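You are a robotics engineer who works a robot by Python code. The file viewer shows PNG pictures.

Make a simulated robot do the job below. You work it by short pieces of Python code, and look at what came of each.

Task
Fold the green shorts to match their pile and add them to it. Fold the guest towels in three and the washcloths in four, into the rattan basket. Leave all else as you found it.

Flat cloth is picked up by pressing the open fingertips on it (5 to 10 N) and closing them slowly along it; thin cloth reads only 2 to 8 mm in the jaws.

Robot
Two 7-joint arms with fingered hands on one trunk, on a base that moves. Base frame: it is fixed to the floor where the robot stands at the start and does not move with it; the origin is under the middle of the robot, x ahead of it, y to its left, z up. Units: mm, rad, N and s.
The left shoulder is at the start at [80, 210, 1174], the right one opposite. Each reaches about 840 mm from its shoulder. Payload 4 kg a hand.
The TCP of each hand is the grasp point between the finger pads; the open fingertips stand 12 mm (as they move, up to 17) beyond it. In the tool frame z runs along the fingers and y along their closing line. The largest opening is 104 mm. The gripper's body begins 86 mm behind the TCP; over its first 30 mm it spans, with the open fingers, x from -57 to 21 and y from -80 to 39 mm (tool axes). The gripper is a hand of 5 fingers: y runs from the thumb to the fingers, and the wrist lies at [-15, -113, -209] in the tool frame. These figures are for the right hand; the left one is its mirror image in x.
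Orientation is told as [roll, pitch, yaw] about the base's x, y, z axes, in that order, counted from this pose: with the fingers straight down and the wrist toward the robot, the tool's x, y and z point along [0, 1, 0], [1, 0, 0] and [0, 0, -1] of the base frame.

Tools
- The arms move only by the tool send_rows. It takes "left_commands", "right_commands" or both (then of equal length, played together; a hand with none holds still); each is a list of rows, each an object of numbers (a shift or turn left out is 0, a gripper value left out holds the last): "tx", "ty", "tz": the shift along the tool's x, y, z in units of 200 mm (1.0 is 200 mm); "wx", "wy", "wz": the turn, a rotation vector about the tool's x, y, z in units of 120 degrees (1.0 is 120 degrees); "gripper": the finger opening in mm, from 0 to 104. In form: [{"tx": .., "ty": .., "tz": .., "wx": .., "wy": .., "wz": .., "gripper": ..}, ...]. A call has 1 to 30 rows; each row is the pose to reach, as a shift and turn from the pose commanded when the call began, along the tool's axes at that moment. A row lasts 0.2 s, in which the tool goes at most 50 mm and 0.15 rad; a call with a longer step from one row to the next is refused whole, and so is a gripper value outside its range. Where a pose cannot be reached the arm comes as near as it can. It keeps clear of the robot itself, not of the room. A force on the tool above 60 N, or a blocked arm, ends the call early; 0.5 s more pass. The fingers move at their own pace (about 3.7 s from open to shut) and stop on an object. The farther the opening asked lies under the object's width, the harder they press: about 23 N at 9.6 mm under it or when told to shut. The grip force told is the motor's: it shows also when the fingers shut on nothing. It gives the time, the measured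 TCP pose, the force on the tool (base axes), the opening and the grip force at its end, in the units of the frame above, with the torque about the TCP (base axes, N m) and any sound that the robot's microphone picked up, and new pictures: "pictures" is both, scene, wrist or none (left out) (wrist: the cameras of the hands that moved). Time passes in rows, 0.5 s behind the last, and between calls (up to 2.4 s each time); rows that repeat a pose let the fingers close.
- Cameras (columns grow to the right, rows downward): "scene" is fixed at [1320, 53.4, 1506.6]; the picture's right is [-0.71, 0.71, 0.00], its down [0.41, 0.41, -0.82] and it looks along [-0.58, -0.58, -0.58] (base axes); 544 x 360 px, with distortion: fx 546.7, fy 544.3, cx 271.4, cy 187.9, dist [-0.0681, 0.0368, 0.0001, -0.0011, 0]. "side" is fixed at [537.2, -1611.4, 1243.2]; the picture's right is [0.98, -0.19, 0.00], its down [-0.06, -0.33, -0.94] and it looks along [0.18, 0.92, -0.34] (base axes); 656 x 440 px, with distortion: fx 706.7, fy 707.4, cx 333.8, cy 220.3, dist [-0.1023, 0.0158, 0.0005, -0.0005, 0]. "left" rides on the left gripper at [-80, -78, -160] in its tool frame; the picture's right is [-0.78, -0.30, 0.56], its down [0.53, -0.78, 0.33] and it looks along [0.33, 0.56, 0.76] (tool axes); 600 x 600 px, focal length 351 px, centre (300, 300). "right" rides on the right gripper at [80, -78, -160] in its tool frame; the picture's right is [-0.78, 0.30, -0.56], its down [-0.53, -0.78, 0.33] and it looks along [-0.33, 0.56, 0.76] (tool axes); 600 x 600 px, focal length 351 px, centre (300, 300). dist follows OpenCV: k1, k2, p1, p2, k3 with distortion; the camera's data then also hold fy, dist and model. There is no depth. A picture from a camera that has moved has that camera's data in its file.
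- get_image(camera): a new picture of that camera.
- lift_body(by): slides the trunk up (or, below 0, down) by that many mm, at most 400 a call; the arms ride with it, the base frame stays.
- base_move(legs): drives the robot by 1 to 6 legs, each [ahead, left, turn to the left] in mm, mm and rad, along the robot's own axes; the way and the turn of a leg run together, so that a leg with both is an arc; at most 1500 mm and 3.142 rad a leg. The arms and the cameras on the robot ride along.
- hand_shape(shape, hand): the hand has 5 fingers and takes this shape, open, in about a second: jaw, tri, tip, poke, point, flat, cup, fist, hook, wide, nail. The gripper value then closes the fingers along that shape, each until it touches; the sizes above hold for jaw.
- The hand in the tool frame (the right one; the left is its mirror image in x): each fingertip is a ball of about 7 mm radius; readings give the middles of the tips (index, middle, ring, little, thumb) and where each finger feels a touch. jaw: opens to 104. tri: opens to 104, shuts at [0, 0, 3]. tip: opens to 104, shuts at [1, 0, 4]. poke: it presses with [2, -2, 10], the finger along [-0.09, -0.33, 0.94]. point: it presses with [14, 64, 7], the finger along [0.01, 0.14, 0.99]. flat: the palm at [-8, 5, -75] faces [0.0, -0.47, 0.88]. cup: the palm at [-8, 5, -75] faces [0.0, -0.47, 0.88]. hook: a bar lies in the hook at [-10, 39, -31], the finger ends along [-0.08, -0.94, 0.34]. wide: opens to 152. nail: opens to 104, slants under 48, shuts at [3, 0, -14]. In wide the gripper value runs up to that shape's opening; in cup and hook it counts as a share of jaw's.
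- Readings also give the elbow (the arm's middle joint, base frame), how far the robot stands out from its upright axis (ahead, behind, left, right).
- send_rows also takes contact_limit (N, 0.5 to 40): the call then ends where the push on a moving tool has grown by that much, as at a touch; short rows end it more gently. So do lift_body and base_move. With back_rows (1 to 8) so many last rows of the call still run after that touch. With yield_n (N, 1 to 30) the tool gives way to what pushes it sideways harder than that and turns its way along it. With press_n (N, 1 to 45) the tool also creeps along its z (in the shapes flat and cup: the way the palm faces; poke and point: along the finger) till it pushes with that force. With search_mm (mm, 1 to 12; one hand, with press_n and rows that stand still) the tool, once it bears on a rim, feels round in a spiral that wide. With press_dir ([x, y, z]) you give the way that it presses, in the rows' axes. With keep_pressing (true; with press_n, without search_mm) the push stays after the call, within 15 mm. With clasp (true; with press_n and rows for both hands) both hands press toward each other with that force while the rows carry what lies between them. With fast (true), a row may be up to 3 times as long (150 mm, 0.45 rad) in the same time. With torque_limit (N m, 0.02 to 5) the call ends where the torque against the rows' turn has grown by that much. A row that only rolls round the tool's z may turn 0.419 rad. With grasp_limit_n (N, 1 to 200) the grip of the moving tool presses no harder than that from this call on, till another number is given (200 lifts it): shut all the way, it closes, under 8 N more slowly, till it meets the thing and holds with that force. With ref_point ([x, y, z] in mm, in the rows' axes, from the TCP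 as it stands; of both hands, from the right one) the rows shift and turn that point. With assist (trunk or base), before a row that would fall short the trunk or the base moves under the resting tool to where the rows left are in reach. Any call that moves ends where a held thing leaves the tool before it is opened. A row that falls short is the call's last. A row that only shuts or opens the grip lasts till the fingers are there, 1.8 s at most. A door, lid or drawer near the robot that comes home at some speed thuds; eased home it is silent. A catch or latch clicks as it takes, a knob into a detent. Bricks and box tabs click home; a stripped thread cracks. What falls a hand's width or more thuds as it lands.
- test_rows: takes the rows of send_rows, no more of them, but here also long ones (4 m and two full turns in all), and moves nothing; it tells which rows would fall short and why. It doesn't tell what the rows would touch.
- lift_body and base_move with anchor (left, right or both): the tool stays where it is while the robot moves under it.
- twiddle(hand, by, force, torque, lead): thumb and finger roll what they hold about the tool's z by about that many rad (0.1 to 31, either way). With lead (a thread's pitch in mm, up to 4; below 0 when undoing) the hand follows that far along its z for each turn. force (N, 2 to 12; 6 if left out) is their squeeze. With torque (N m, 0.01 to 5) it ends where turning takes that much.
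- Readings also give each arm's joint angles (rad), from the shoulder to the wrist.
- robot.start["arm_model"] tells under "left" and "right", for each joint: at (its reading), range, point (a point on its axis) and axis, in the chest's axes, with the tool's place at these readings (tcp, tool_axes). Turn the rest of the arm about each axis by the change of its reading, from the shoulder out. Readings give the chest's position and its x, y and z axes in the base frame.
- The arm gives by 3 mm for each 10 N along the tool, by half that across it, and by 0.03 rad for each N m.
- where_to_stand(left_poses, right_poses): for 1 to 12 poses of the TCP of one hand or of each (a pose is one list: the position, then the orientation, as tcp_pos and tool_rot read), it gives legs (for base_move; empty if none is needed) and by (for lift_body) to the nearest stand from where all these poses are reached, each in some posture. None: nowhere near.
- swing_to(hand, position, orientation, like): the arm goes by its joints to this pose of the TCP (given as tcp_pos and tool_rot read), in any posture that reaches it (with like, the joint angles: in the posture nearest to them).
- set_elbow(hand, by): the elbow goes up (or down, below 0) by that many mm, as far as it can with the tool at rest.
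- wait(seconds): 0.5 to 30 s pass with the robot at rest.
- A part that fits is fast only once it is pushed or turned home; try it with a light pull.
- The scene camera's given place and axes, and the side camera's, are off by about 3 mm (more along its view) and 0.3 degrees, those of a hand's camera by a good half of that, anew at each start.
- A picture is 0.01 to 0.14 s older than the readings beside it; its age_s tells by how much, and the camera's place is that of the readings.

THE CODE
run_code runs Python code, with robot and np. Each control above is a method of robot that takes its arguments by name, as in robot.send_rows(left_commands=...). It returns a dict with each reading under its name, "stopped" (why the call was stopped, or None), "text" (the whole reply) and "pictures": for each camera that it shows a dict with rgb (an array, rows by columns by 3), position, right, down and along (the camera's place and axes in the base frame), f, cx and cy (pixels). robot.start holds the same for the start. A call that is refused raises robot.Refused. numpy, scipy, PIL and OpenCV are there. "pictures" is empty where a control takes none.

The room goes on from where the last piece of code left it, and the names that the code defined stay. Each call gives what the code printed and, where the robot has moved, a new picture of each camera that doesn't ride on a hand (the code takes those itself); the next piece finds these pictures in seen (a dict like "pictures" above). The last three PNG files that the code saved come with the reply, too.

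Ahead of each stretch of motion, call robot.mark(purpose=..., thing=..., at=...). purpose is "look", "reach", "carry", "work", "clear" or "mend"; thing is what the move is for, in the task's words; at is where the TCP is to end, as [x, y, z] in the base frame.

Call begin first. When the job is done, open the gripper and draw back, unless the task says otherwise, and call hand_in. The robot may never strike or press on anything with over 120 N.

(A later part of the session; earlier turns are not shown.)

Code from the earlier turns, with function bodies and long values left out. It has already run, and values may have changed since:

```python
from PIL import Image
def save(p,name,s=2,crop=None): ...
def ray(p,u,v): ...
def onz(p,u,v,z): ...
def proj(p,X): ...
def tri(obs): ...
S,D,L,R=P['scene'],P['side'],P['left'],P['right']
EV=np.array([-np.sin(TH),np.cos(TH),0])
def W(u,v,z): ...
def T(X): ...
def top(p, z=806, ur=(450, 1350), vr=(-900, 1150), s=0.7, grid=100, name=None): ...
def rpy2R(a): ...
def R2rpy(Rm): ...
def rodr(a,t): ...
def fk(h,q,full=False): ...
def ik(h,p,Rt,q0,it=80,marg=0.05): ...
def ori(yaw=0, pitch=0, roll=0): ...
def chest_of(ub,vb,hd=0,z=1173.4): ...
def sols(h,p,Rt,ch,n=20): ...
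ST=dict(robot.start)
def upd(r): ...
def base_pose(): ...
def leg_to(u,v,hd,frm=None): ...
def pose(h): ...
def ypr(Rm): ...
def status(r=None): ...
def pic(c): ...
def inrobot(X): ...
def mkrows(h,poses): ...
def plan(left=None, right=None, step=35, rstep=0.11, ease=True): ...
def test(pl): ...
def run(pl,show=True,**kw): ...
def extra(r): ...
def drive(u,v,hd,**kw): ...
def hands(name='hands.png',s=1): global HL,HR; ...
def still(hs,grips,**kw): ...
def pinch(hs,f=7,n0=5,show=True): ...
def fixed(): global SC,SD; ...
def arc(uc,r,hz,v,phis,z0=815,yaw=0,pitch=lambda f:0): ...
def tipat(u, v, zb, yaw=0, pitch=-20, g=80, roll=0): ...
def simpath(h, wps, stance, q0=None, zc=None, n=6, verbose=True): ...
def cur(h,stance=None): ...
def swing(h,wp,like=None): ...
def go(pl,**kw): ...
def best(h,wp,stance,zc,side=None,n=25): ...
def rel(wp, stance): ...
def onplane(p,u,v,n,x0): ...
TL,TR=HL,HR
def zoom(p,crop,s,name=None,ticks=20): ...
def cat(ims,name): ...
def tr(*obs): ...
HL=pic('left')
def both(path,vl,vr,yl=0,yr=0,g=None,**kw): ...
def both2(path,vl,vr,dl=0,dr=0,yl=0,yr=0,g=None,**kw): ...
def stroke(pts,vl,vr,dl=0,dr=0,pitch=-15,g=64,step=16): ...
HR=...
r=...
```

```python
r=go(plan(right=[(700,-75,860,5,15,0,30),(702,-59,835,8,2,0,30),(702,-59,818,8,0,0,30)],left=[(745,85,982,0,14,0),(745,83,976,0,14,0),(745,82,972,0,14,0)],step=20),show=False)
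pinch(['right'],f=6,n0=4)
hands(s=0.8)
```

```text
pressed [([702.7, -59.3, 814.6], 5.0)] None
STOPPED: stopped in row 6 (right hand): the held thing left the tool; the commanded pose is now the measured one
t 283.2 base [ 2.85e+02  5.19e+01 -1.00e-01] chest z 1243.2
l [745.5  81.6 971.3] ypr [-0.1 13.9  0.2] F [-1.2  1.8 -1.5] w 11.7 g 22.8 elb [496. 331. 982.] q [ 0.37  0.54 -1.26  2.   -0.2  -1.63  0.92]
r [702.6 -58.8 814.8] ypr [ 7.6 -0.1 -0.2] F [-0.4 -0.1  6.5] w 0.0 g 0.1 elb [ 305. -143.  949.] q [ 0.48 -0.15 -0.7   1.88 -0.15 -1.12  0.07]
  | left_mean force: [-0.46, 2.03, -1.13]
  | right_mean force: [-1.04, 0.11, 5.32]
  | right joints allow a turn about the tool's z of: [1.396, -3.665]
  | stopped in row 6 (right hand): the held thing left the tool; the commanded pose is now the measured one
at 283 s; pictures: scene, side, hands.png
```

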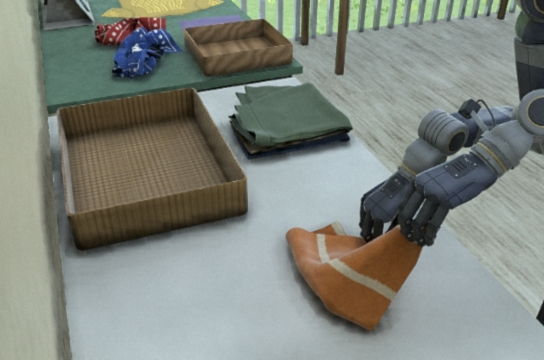

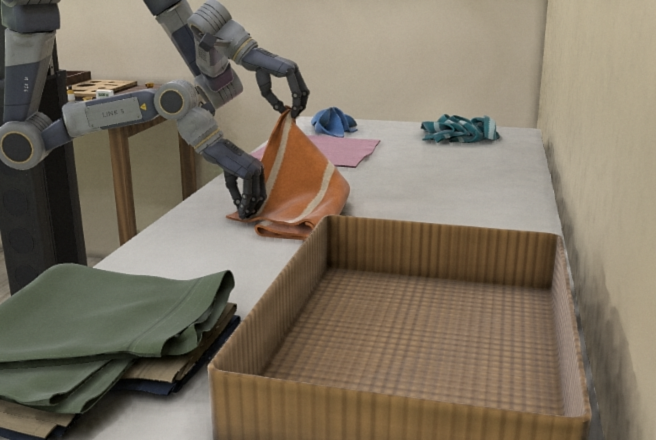

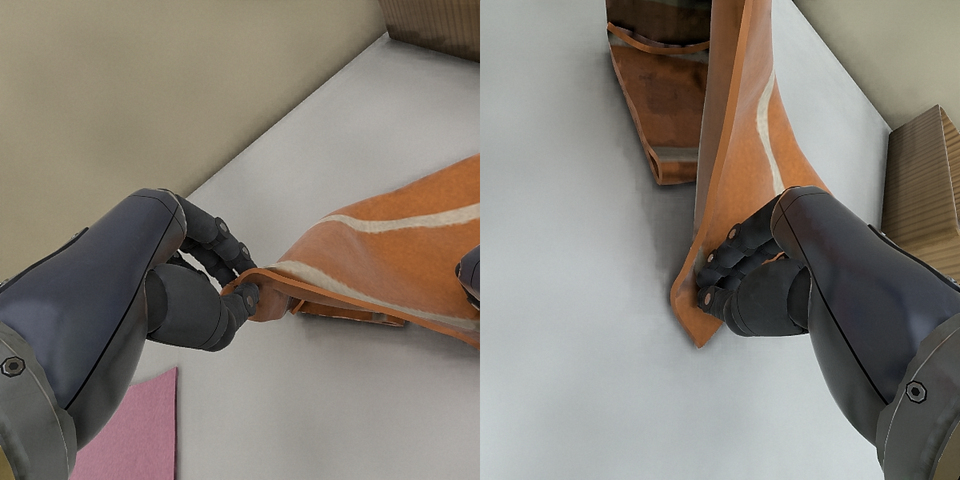

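```python
r=go(plan(right=[(700,-60,835,8,1,0,20),(698,-62,850,8,3,0,42)],left=[(742,78,960,0,14,0),(738,74,945,0,14,0)],step=10),show=False)
r=still(['right'],[42]); status(r)
hands(s=0.6); fixed()
cat([top(HR,807,(630,800),(-150,20),3.5,25),zoom(SD,(205,160,310,250),6.5)],'t1.png')
```

```text
t 285.2 base [ 2.85e+02  5.20e+01 -1.00e-01] chest z 1243.1
l [737.7  74.  945. ] ypr [-0.  13.9  0.1] F [ 0.3  1.1 -0.6] w 11.7 g 22.1 elb [474. 329. 972.] q [ 0.41  0.45 -1.34  1.97 -0.29 -1.56  0.94]
r [697.7 -62.4 848.4] ypr [ 8.1  2.9 -0.1] F [ 0.3 -0.4 -0.6] w 41.7 g 0.1 elb [ 295. -139.  952.] q [ 0.47 -0.19 -0.68  2.   -0.14 -1.15  0.02]
at 286 s; pictures: scene, side, hands.png, t1.png
```

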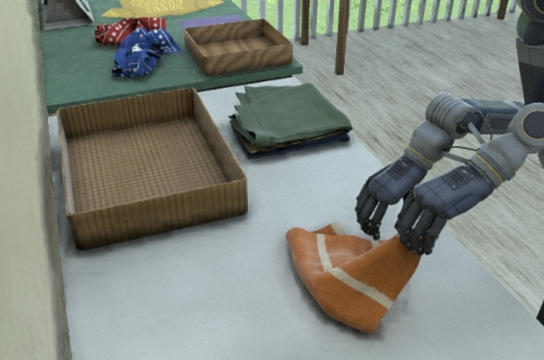

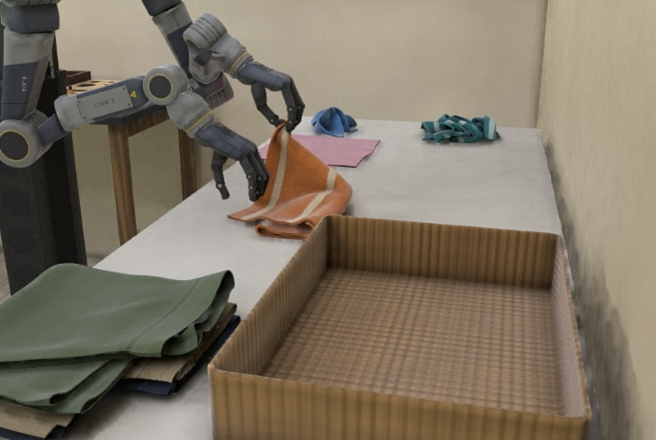

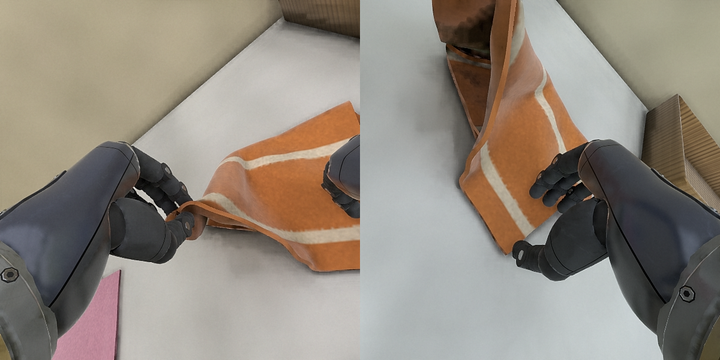

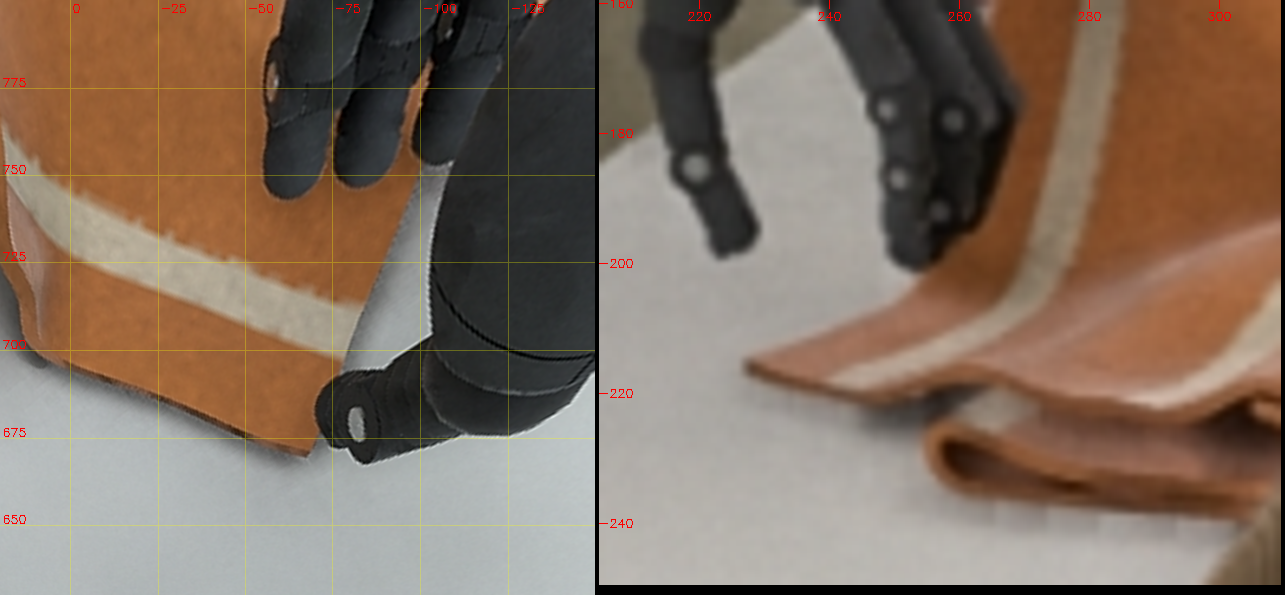

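```python
r=go(plan(right=[(706,-57,835,2,2,0,33),(707,-56,819,0,2.5,0,33)],left=[(742,80,945,0,14,0),(745,85,945,0,14,0)],step=15),show=False)
if r:
    pinch(['right'],f=8,n0=4)
    hands(s=0.6)
```

```text
pressed [([706.9, -56.1, 815.2], 6.8)] None
t 293.6 base [ 2.85e+02  5.20e+01 -1.00e-01] chest z 1243.2
l [745.4  85.3 945.1] ypr [-0.  14.3 -0.1] F [ 0.8  1.1 -0.9] w 11.7 g 23.3 elb [467. 334. 970.] q [ 0.47  0.44 -1.34  1.98 -0.27 -1.52  0.91]
r [708.6 -55.5 812.4] ypr [0.1 3.  0.1] F [-1.1  0.2  9. ] w 10.1 g 22.8 elb [ 298. -142.  951.] q [ 0.46 -0.18 -0.74  1.86 -0.3  -1.04  0.29]
  | left_mean force: [1.31, 0.56, -0.79]
  | right_mean force: [-0.03, 0.17, 7.6]
  | right joints allow a turn about the tool's z of: [1.222, -3.84]
at 294 s; pictures: scene, side, hands.png
```

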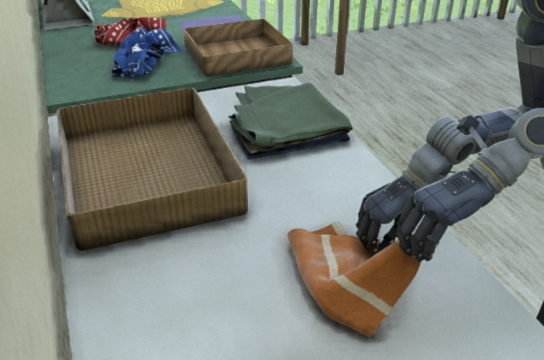

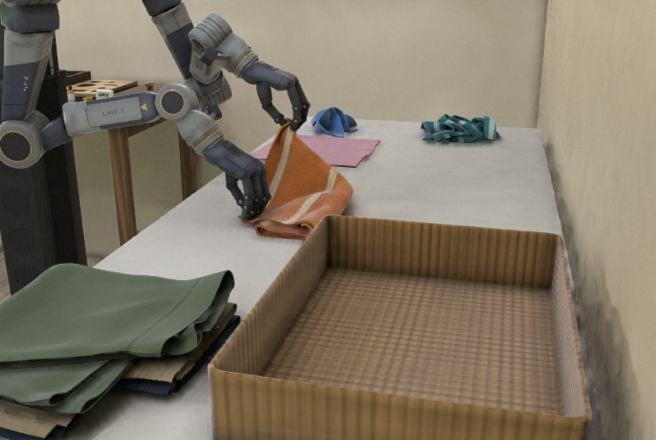

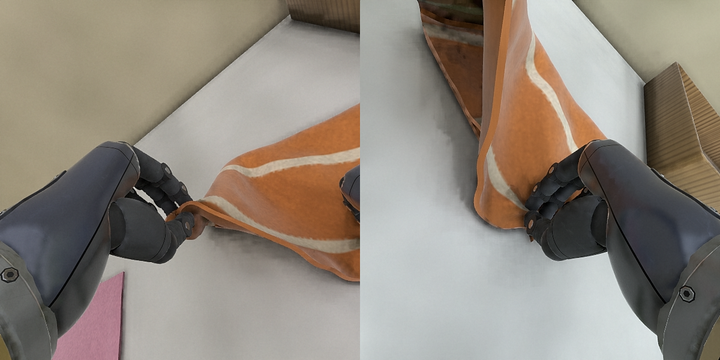

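```python
VL,VR=160,-76
r=go(plan(right=[(730,-62,900,0,8,0),(800,VR,1020,0,14,0),(900,VR,1140,0,20,0)],left=[(752,120,965,0,14,0),(800,VL-4,1020,0,14,0),(900,VL,1140,0,20,0)],step=28))
if r:
    r=upd(robot.lift_body(by=212)); status(r)
hands(s=0.6)
```

```text
t 297.2 base [ 2.85e+02  5.20e+01 -1.00e-01] chest z 1242.4
l [ 900.1  159.6 1139.8] ypr [-0.1 19.7  0. ] F [-0.   1.3 -2.7] w 11.7 g 23.6 elb [ 606.  365. 1097.] q [ 0.36  1.11 -0.83  1.69  0.3  -1.56  0.67]
r [ 901.1  -77.2 1134.4] ypr [-0.  19.3 -0.1] F [-0.5  0.9  0.1] w 4.7 g 23.0 elb [ 593. -221. 1056.] q [ 0.22  0.96 -0.55  1.7   0.14 -1.59  0.44]
  | left joints allow a turn about the tool's z of: [2.793, -0.873]
  | right joints allow a turn about the tool's z of: [2.618, -2.793]
t 300.3 base [ 2.85e+02  5.20e+01 -1.00e-01] chest z 1455.1
l [ 900.9  160.1 1350.4] ypr [-0.1 19.7  0. ] F [-1.1  3.3 -1.4] w 11.7 g 22.8 elb [ 605.  367. 1309.] q [ 0.36  1.11 -0.84  1.69  0.31 -1.56  0.67]
r [ 901.5  -76.7 1345.3] ypr [-0.1 19.3 -0.1] F [-0.   0.3 -1.8] w 4.7 g 23.5 elb [ 593. -224. 1269.] q [ 0.23  0.96 -0.56  1.7   0.15 -1.59  0.45]
at 300 s; pictures: scene, side, hands.png
```

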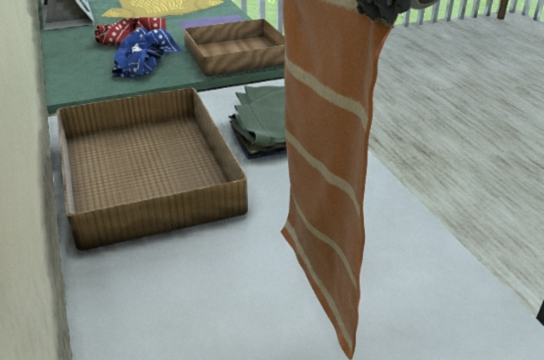

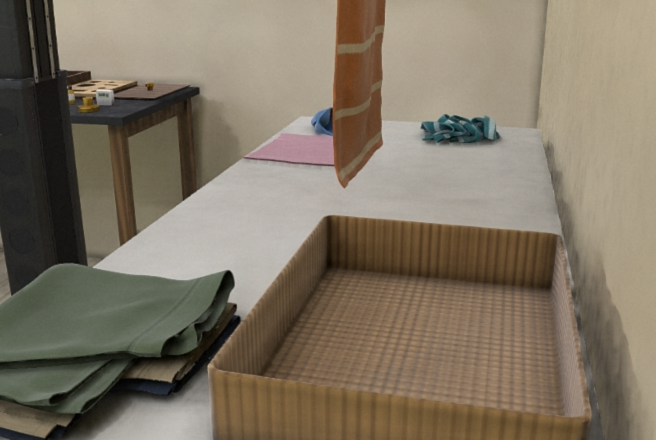

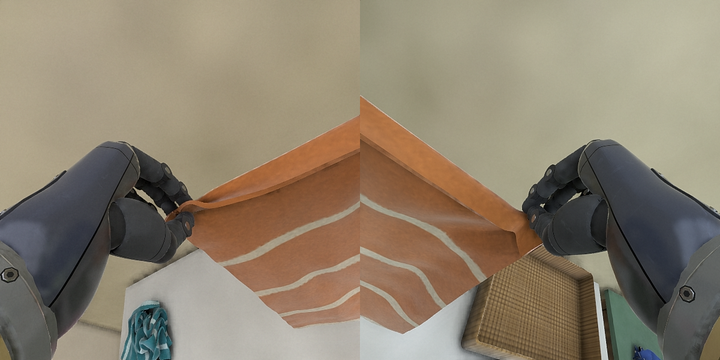

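```python
robot.mark(purpose='work',thing='orange guest towel (lay flat)',at=list(W(630,160,822)))
r=go(both([(1020,1335,24),(1110,1305,27),(1108,1272,27),(1030,1243,25),(915,1172,20),(810,1080,14),(720,980,8),(660,890,3),(638,845,0)],VL,VR,step=26))
hands(s=0.6); fixed()
```

```text
t 308.7 base [ 2.85e+02  5.20e+01 -1.00e-01] chest z 1455.0
l [636.2 160.6 846.3] ypr [-0.1 -0.2  0.1] F [-0.9 -0.7 -0.8] w 10.5 g 22.9 elb [ 253.  172. 1190.] q [ 0.75 -0.44 -0.65  1.38 -0.32 -0.4   0.02]
r [638.  -77.  845.3] ypr [-0.3 -0.1 -0. ] F [0.4 1.  0.4] w 4.7 g 23.2 elb [ 252. -113. 1181.] q [ 0.48 -0.36 -0.5   1.39 -0.33 -0.44  0.2 ]
  | left joints allow a turn about the tool's z of: [3.491, 0.0]
  | right joints allow a turn about the tool's z of: [1.745, -3.316]
at 309 s; pictures: scene, side, hands.png
```

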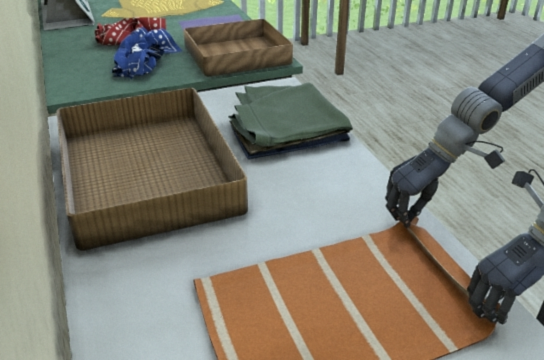

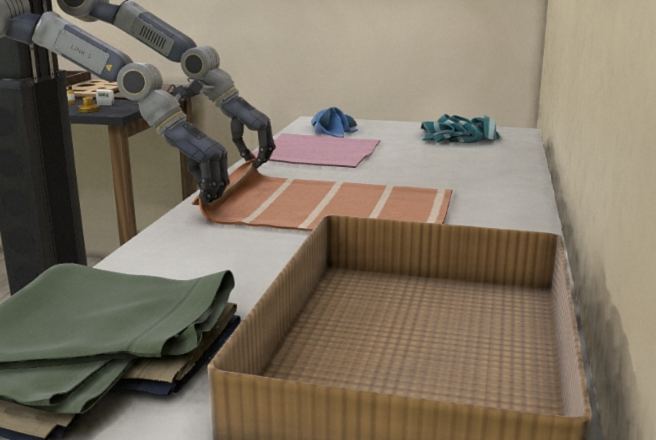

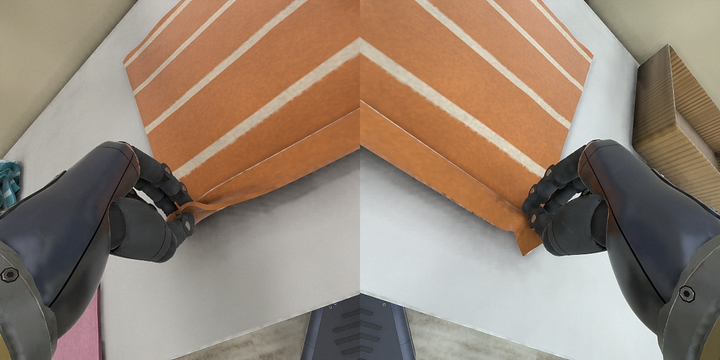

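```python
r=go(both([(618,819,0)],VL,VR,step=14),show=False)
if r:
    robot.mark(purpose='clear',thing='orange guest towel',at=list(W(640,160,880)))
    still(['left','right'],[16,22,28,34])
    r=go(both([(618,845,0),(650,890,0),(720,900,2)],VL,VR,g=40,step=25))
hands(s=0.6); fixed()
cat([top(HL,807,(560,1120),(-140,230),1.3,50),top(HR,807,(560,1120),(-140,230),1.3,50),top(SC,806,(560,1120),(-140,190),1.3,50)],'t1.png')
```

```text
t 314.1 base [ 2.85e+02  5.20e+01 -1.00e-01] chest z 1454.8
l [720.3 161.  900.3] ypr [ 0.3  2.1 -0. ] F [-0.2  0.7  0.4] w 38.2 g 0.0 elb [ 307.  228. 1162.] q [ 0.74 -0.18 -0.9   1.42 -0.34 -0.65  0.31]
r [719.4 -76.4 900.4] ypr [-0.1  1.8  0. ] F [-0.8  0.3  0.3] w 39.0 g 0.1 elb [ 307. -145. 1160.] q [ 0.45 -0.14 -0.62  1.44 -0.28 -0.66  0.3 ]
  | left joints allow a turn about the tool's z of: [3.491, -1.396]
  | right joints allow a turn about the tool's z of: [2.618, -3.491]
at 314 s; pictures: scene, side, hands.png, t1.png
```

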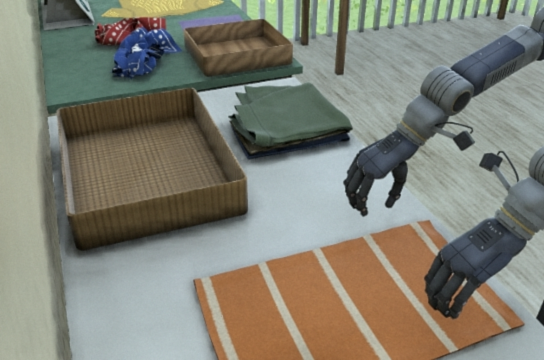

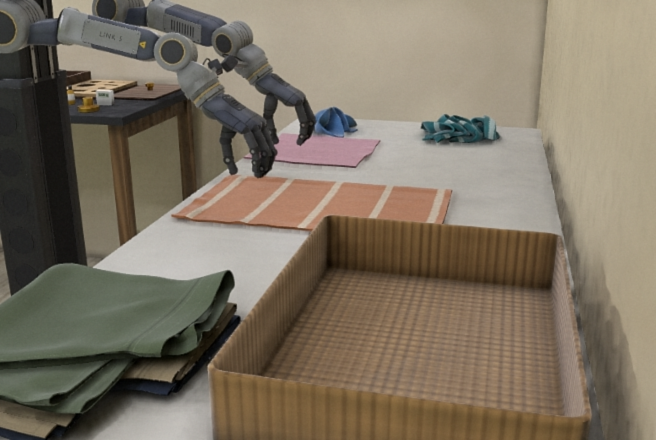

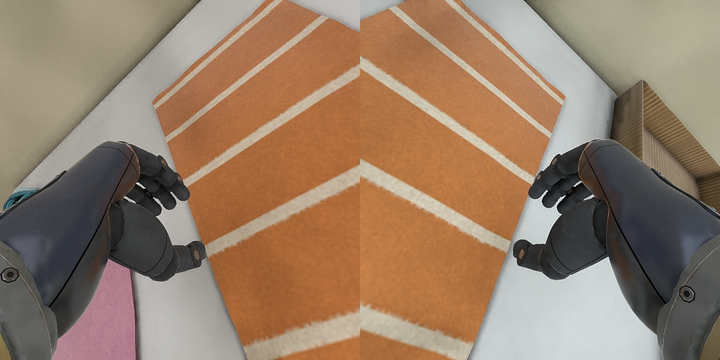

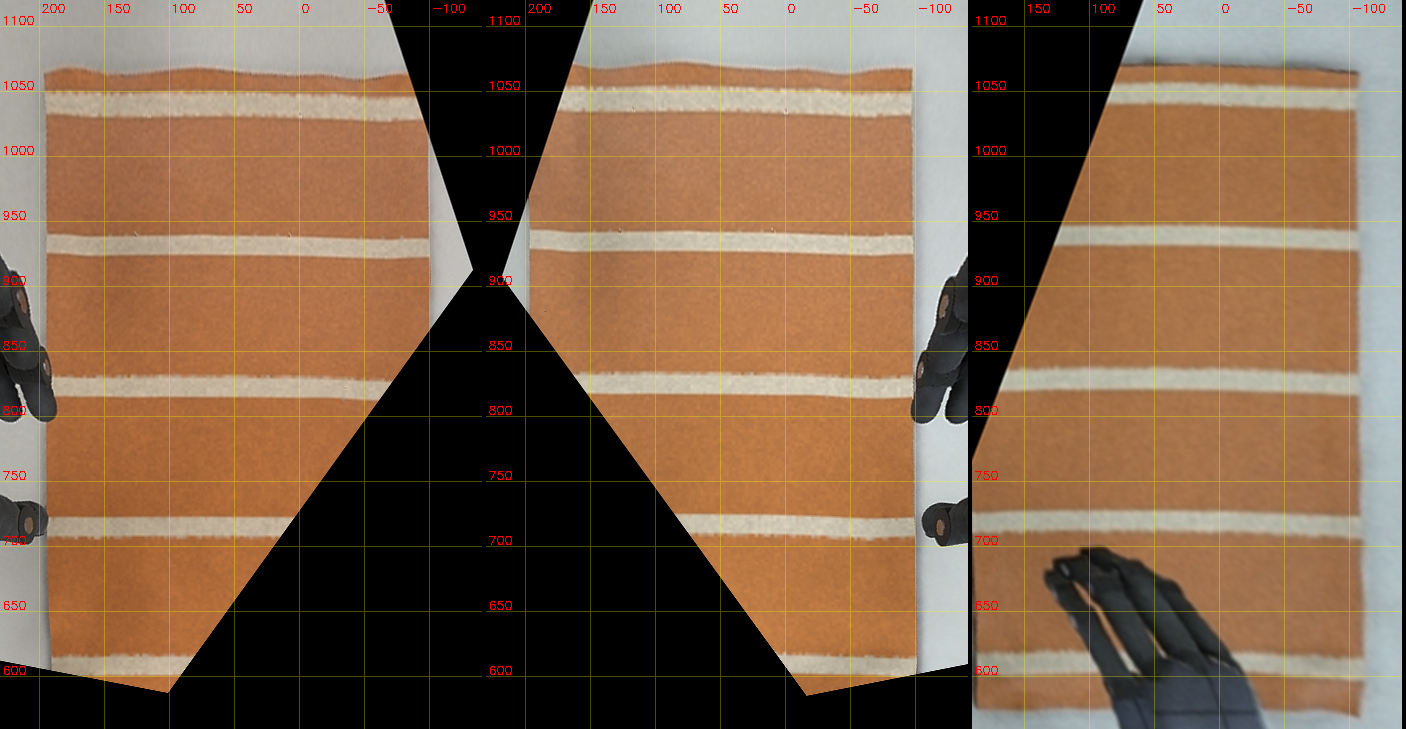

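```python
robot.mark(purpose='reach',thing='orange guest towel (one-third line)',at=list(W(730,167,813)))
VL,VR=167,-73
r=go(both([(729,850,2),(729,819,2)],VL,VR,g=40,step=25),show=False)
pinch(['left','right'],f=8,n0=4)
if min(ST['left_gripper_width'],ST['right_gripper_width'])>3:
    robot.mark(purpose='carry',thing='orange guest towel (into the rattan basket)',at=list(W(1078,-410,830)))
    r=go(both([(735,880,4),(770,1050,12),(830,1200,18),(850,1262,20)],VL,VR,step=30))
hands(s=0.6); fixed()
```

```text
pressed [([729.6, 166.5, 813.6], 8.2), ([730.0, -72.5, 815.0], 7.2)] None
t 321.3 base [ 2.85e+02  5.20e+01 -1.00e-01] chest z 1454.9
l [731.  165.5 812.2] ypr [-0.2  2.6 -0.2] F [ 0.6 -0.2  7. ] w 8.2 g 23.3 elb [ 359.  277. 1155.] q [ 0.65  0.05 -1.04  1.   -0.51 -0.42  0.8 ]
r [732. -72. 813.] ypr [ 0.5  2.9 -0. ] F [-1.8  0.1  9.5] w 10.5 g 23.4 elb [ 354. -170. 1155.] q [ 0.39  0.03 -0.71  1.   -0.49 -0.4   0.71]
  | left_mean force: [0.22, 1.55, 7.42]
  | right_mean force: [-0.57, -0.33, 7.55]
  | left joints allow a turn about the tool's z of: [0.0, -1.571]
  | right joints allow a turn about the tool's z of: [0.0, 0.0]
t 325.7 base [ 2.85e+02  5.20e+01 -1.00e-01] chest z 1455.0
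l [ 852.5  168.8 1256.9] ypr [ 0.2 19.3 -0.1] F [-0.9  0.3 -0.3] w 7.8 g 23.4 elb [ 523.  346. 1214.] q [ 0.42  0.68 -0.85  1.89  0.04 -1.46  0.57]
r [ 852.6  -73.7 1256.7] ypr [-0.2 19.4 -0.1] F [-0.3  0.4  0.1] w 4.3 g 22.8 elb [ 509. -211. 1196.] q [ 0.26  0.59 -0.62  1.9  -0.04 -1.46  0.43]
  | left joints allow a turn about the tool's z of: [3.84, -3.142]
  | right joints allow a turn about the tool's z of: [3.142, -3.84]
at 326 s; pictures: scene, side, hands.png
```

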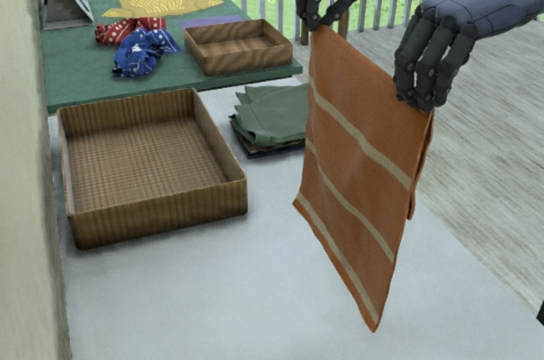

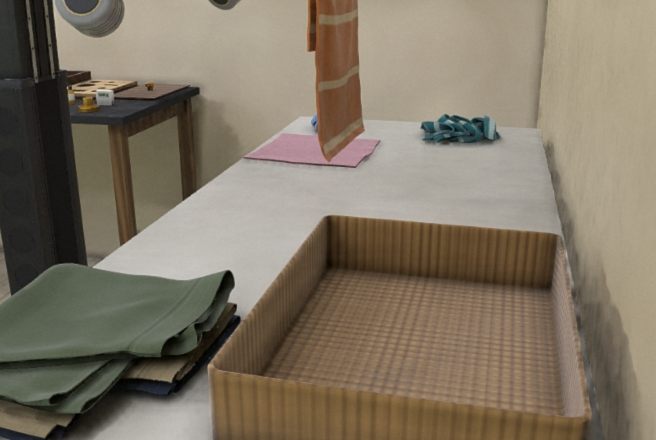

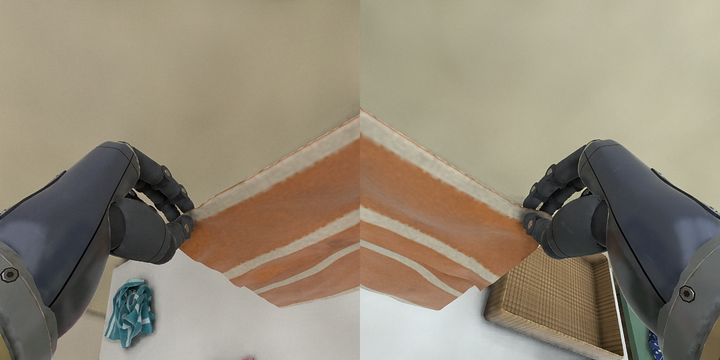

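```python
print('left leg foot',T(onz(L,318,377,0)).round(),T(onz(L,317,388,0)).round())
print('table corners',T(onz(S,730/2.5,193/2.5,802)).round(),T(onz(L,165,108,802)).round())
def camfrom(h,wp):
    Rt=ori(*wp[3:6]); s=1 if h=='right' else -1; p0=TR if h=='right' else TL
    pT,RT0=W(*((867.3,423.4,1069.7) if h=='right' else (869.5,743.7,1069.1))),ori(*((-0.6,-0.1,-0.1) if h=='right' else (-0.4,0,-0.2)))
    M=Rt@RT0.T; return dict(position=W(*wp[:3])+M@(p0['position']-pT),right=M@p0['right'],down=M@p0['down'],along=M@p0['along'],f=p0['f'],cx=300,cy=300)
c=camfrom('right',(514,-678.1,853.9,4.5,49.1,-0.6))
for px in[((708-480)/0.8,385/0.8),((765-480)/0.8,410/0.8)]:
    print('right leg top',[T(onz(c,*px,z)).round() for z in(770,740,700)])
print('hang',T(onplane(SD,329,161,EV,W(850,-99,1000))).round(),T(onplane(SD,310,51,EV,W(850,-99,1000))).round(),tr((SD,364,128),(SC,373,332)),tr((SD,329,161),(SC,293,203)))
```

```text
left leg foot [605. 824.   0.] [564. 827.   0.]
table corners [ 562. -876.  802.] [1261.  889.  802.]
right leg top [array([ 551., -740.,  770.]), array([ 601., -771.,  740.]), array([ 667., -811.,  700.])]
right leg top [array([ 559., -812.,  770.]), array([ 610., -859.,  740.]), array([ 679., -922.,  700.])]
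hang [876. -99. 933.] [ 844.  -99. 1118.] ([879.0, 196.0, 928.0], [2.3, 2.3]) ([876.0, -101.0, 933.0], [0.3, 0.3])
at 326 s; pictures: none, as the robot has not moved
```

```python
drive(462,-495,0)
VL,VR=-408,-648
r=go(both([(1015,1257,22)],VL,VR,step=20),show=False)
r=upd(robot.lift_body(by=-115)); status(r)
r=go(both([(1018,1128,22),(1060,1116,22),(1110,1092,23),(1160,1050,24)],VL,VR,step=18))
hands(s=0.6); fixed()
```

```text
t 331.8 base [ 4.662e+02 -4.911e+02  2.000e-01] chest z 1455.0
l [1032.1 -369.6 1256.7] ypr [ 0.4 19.3  0. ] F [-0.1  0.3 -0.8] w 7.8 g 22.7 elb [ 701. -192. 1214.] q [ 0.42  0.68 -0.85  1.89  0.04 -1.46  0.57]
r [1032.7 -612.4 1256.1] ypr [-0.1 19.4 -0.1] F [-0.1  1.1 -1. ] w 4.3 g 23.2 elb [ 690. -749. 1196.] q [ 0.26  0.59 -0.62  1.9  -0.04 -1.46  0.43]
t 335.6 base [ 4.662e+02 -4.912e+02  2.000e-01] chest z 1339.9
l [1013.6 -407.1 1143.1] ypr [-0.  22.  -0.1] F [0.5 1.6 0. ] w 7.8 g 22.8 elb [ 701. -207. 1095.] q [ 0.34  0.65 -0.91  1.93 -0.09 -1.49  0.67]
r [1014.2 -646.4 1142.9] ypr [-0.  21.8 -0.1] F [ 1.   0.7 -0.7] w 4.3 g 23.4 elb [ 657. -755. 1067.] q [ 0.38  0.48 -0.6   2.01 -0.01 -1.41  0.32]
t 338.5 base [ 4.662e+02 -4.911e+02  2.000e-01] chest z 1340.9
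l [1160.2 -408.3 1049. ] ypr [-0.1 23.9  0. ] F [ 0.6  1.1 -1. ] w 7.8 g 23.3 elb [ 735. -220. 1117.] q [ 0.22  0.77 -0.86  1.25 -0.1  -0.92  0.77]
r [1160.7 -647.8 1050.6] ypr [-0.1 24.2  0.3] F [ 0.5 -0.1 -1.2] w 4.3 g 23.0 elb [ 702. -753. 1090.] q [ 0.27  0.64 -0.56  1.33 -0.01 -0.85  0.39]
  | left joints allow a turn about the tool's z of: [2.094, -1.745]
  | right joints allow a turn about the tool's z of: [2.094, -2.094]
at 339 s; pictures: scene, side, hands.png
```

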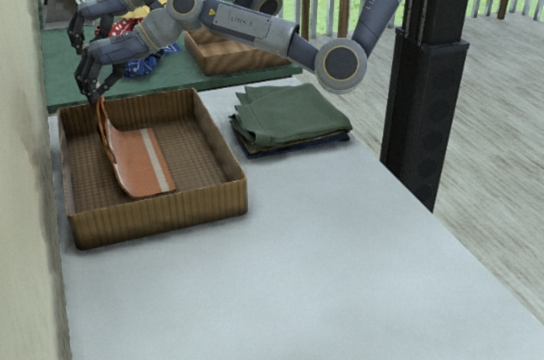

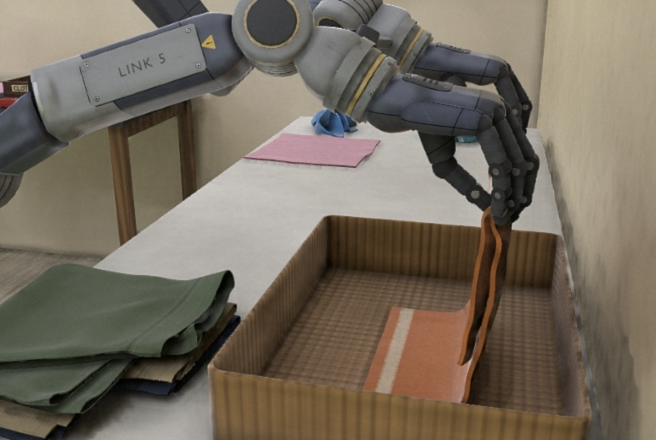

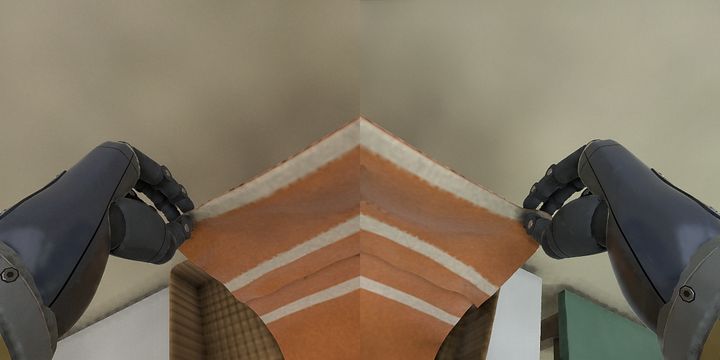

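```python
print('edge corners',tr((SD,391,306),(SC,175,190)),T(onz(SC,153,128,811)).round(),T(onz(SD,363,389,811)).round())
print('short flap end',T(onplane(SD,460,364,EV,W(1100,-675,900))).round(),'long',T(onplane(SD,472,366,EV,W(1100,-675,900))).round())
cat([zoom(SD,(350,190,570,420),3.3),zoom(SC,(60,70,220,210),4.2)],'a.png')
```

```text
edge corners ([1036.0, -383.0, 813.0], [2.3, 2.3]) [1033. -682.  811.] [1036. -586.  811.]
short flap end [1142. -675.  910.] long [1153. -675.  909.]
at 339 s; pictures: a.png
```

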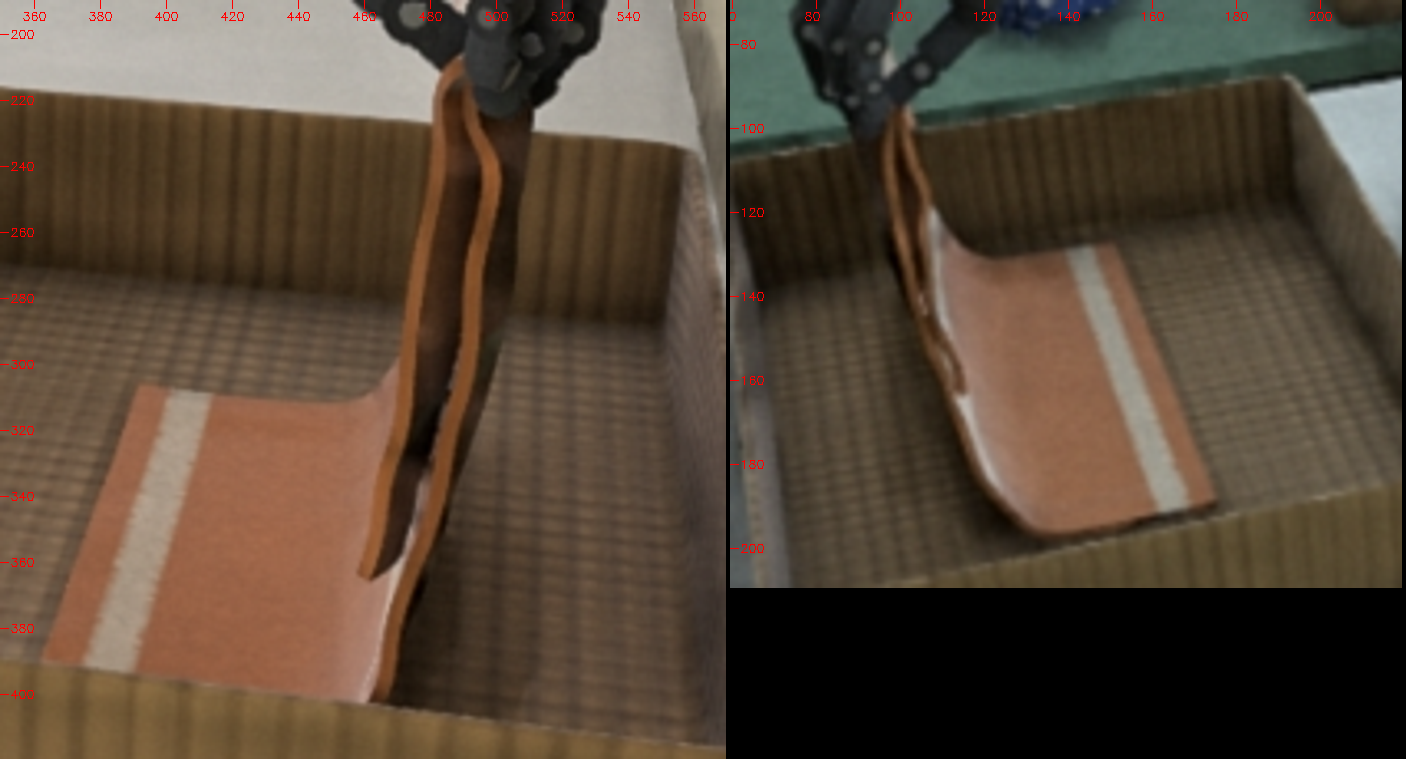

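```python
r=go(both([(1130,1098,23),(1104,1128,22),(1145,1094,23),(1192,1050,24)],VL,VR,step=18))
fixed(); cat([zoom(SD,(350,190,570,420),2.5),zoom(SC,(60,70,220,210),4)],'a.png')
def edge_u(p,row,x0,x1):
    im=p['rgb'][row,x0:x1].astype(float); m=(im[:,0]-im[:,2]>55)&(im[:,0]>125); i=np.where(m)[0]; return (x0+i[0],row) if len(i) else None
for row in(320,350,380):
    e=edge_u(SD,row,340,500); print(e,T(onz(SD,*e,811)).round())
```

```text
t 342.6 base [ 4.662e+02 -4.911e+02  2.000e-01] chest z 1339.5
l [1191.7 -407.4 1050.3] ypr [ 0.3 23.9 -0. ] F [-0.1  1.2 -0.5] w 7.8 g 23.5 elb [ 755. -228. 1133.] q [ 0.16  0.86 -0.82  1.1  -0.07 -0.86  0.77]
r [1191.8 -647.9 1049.6] ypr [ 0.3 23.9 -0.3] F [-0.8  0.1 -1.3] w 4.3 g 22.9 elb [ 727. -753. 1106.] q [ 0.23  0.74 -0.55  1.18  0.01 -0.8   0.39]
  | left joints allow a turn about the tool's z of: [1.745, -1.396]
  | right joints allow a turn about the tool's z of: [1.745, -1.745]
(np.int64(411), 320) [1065. -412.  811.]
(np.int64(400), 350) [1063. -492.  811.]
(np.int64(391), 380) [1063. -561.  811.]
at 343 s; pictures: scene, side, a.png
```

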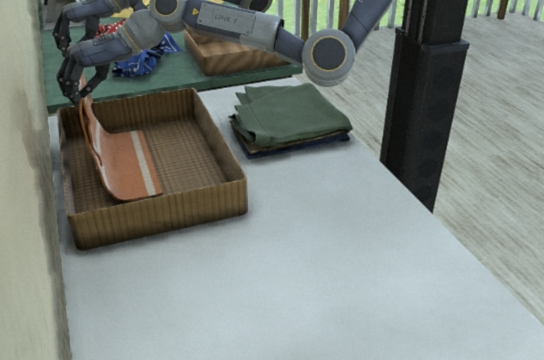

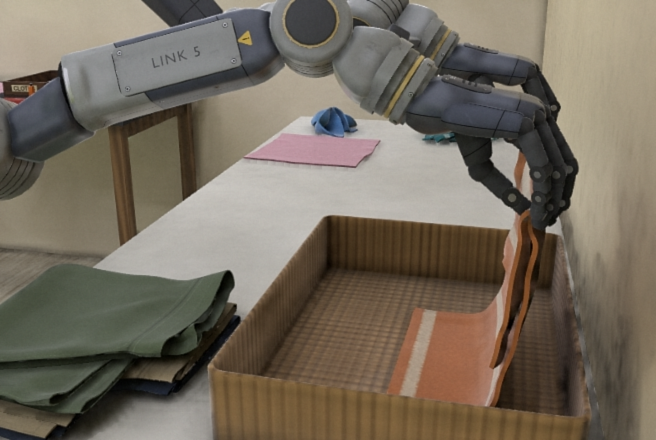

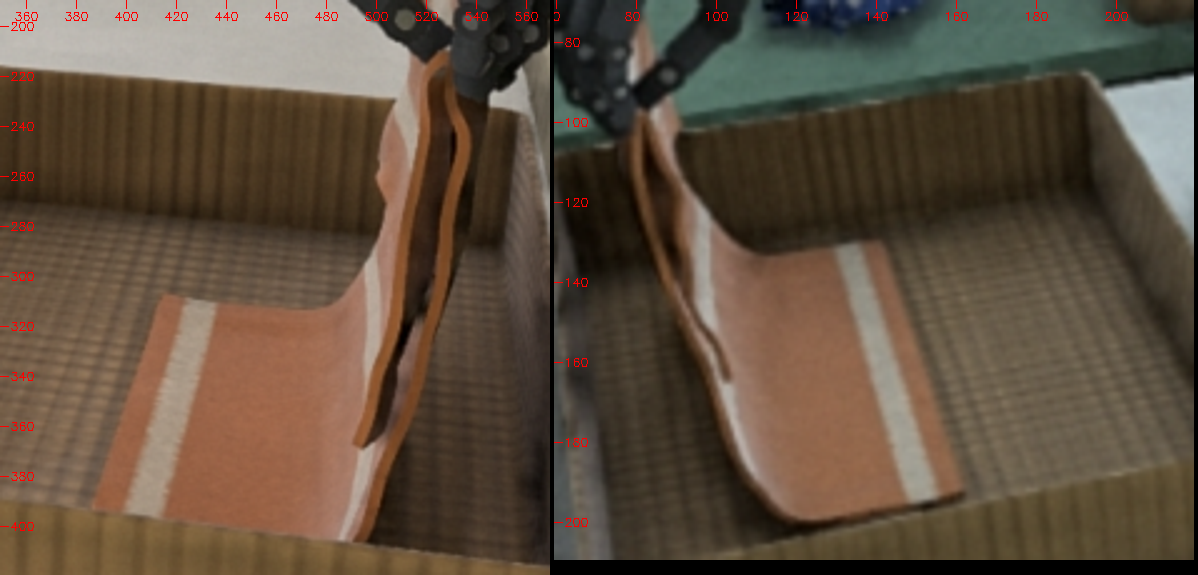

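```python
r=go(both([(1228,1005,26),(1242,970,27),(1215,963,26),(1165,942,24),(1117,898,22),(1090,858,20)],VL,VR,step=16))
hands(s=0.6); fixed(); cat([zoom(SD,(350,190,590,420),3),zoom(SC,(50,70,220,210),4)],'a.png')
```

```text
t 348.8 base [ 4.662e+02 -4.912e+02  2.000e-01] chest z 1340.1
l [1090.7 -407.8  857.6] ypr [-0.1 20.5 -0.2] F [-0.1  1.9 -1.1] w 7.8 g 23.0 elb [ 654. -239. 1064.] q [ 0.21  0.44 -0.87  1.03 -0.52 -0.58  1.07]
r [1091.1 -647.4  857.7] ypr [-0.1 20.4  0.2] F [ 0.4 -0.1  0. ] w 4.3 g 23.2 elb [ 618. -730. 1050.] q [ 0.28  0.32 -0.54  1.11 -0.27 -0.43  0.52]
  | left joints allow a turn about the tool's z of: [0.873, -1.571]
  | right joints allow a turn about the tool's z of: [2.094, -2.094]
at 349 s; pictures: scene, side, hands.png, a.png
```

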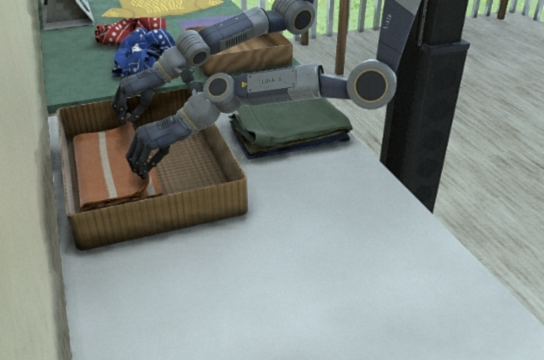

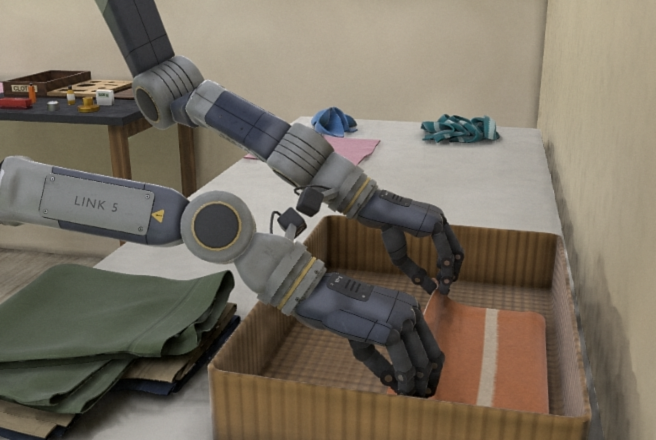

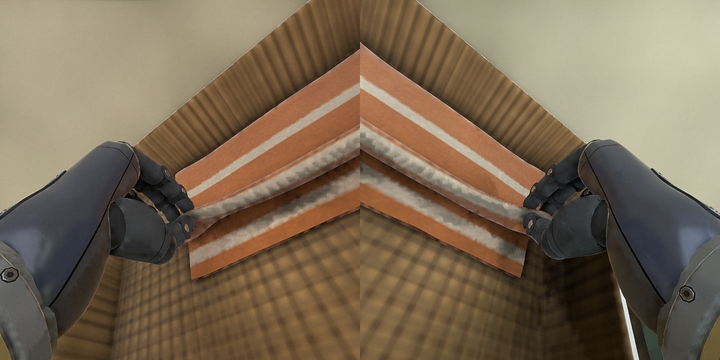

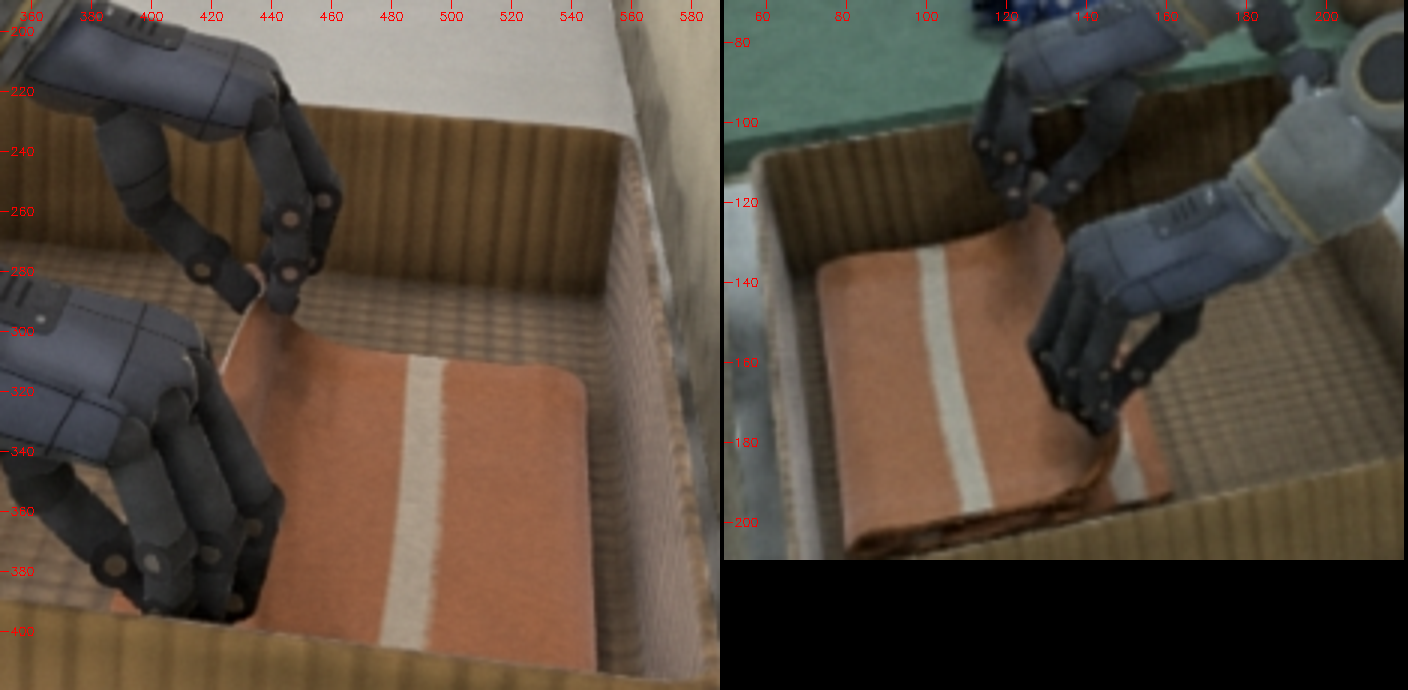

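```python
r=go(both([(1078,832,24)],VL,VR,step=12),contact_limit=10,show=False)
robot.mark(purpose='clear',thing='orange guest towel',at=list(W(1050,-408,990)))
still(['left','right'],[12,18,24])
r=go(both([(1070,842,24),(1058,870,20),(1050,930,12),(1030,1010,0)],VL,VR,g=34,step=20))
hands(s=0.6); fixed(); cat([zoom(SD,(380,270,590,420),3.3),zoom(SC,(50,110,200,220),4.5)],'a.png')
cat([top(HL,822,(1000,1270),(-720,-340),1.7,50),top(HR,822,(1000,1270),(-720,-340),1.7,50)],'t1.png')
```

```text
t 355.2 base [ 4.662e+02 -4.911e+02  2.000e-01] chest z 1340.5
l [1030.4 -408.7 1009.8] ypr [0.4 0.1 0.2] F [-0.6  2.8 -0.9] w 34.3 g 0.0 elb [ 703. -223. 1092.] q [ 0.25  0.64 -0.82  1.53  0.1  -1.42  0.61]
r [1029.8 -647.8 1010. ] ypr [ 0.1  0.1 -0.1] F [0.4 1.1 0.9] w 33.1 g 0.2 elb [ 666. -748. 1070.] q [ 0.31  0.51 -0.55  1.6   0.1  -1.41  0.28]
  | left joints allow a turn about the tool's z of: [2.443, -2.094]
  | right joints allow a turn about the tool's z of: [2.618, -2.618]
at 355 s; pictures: scene, side, hands.png, a.png, t1.png
```

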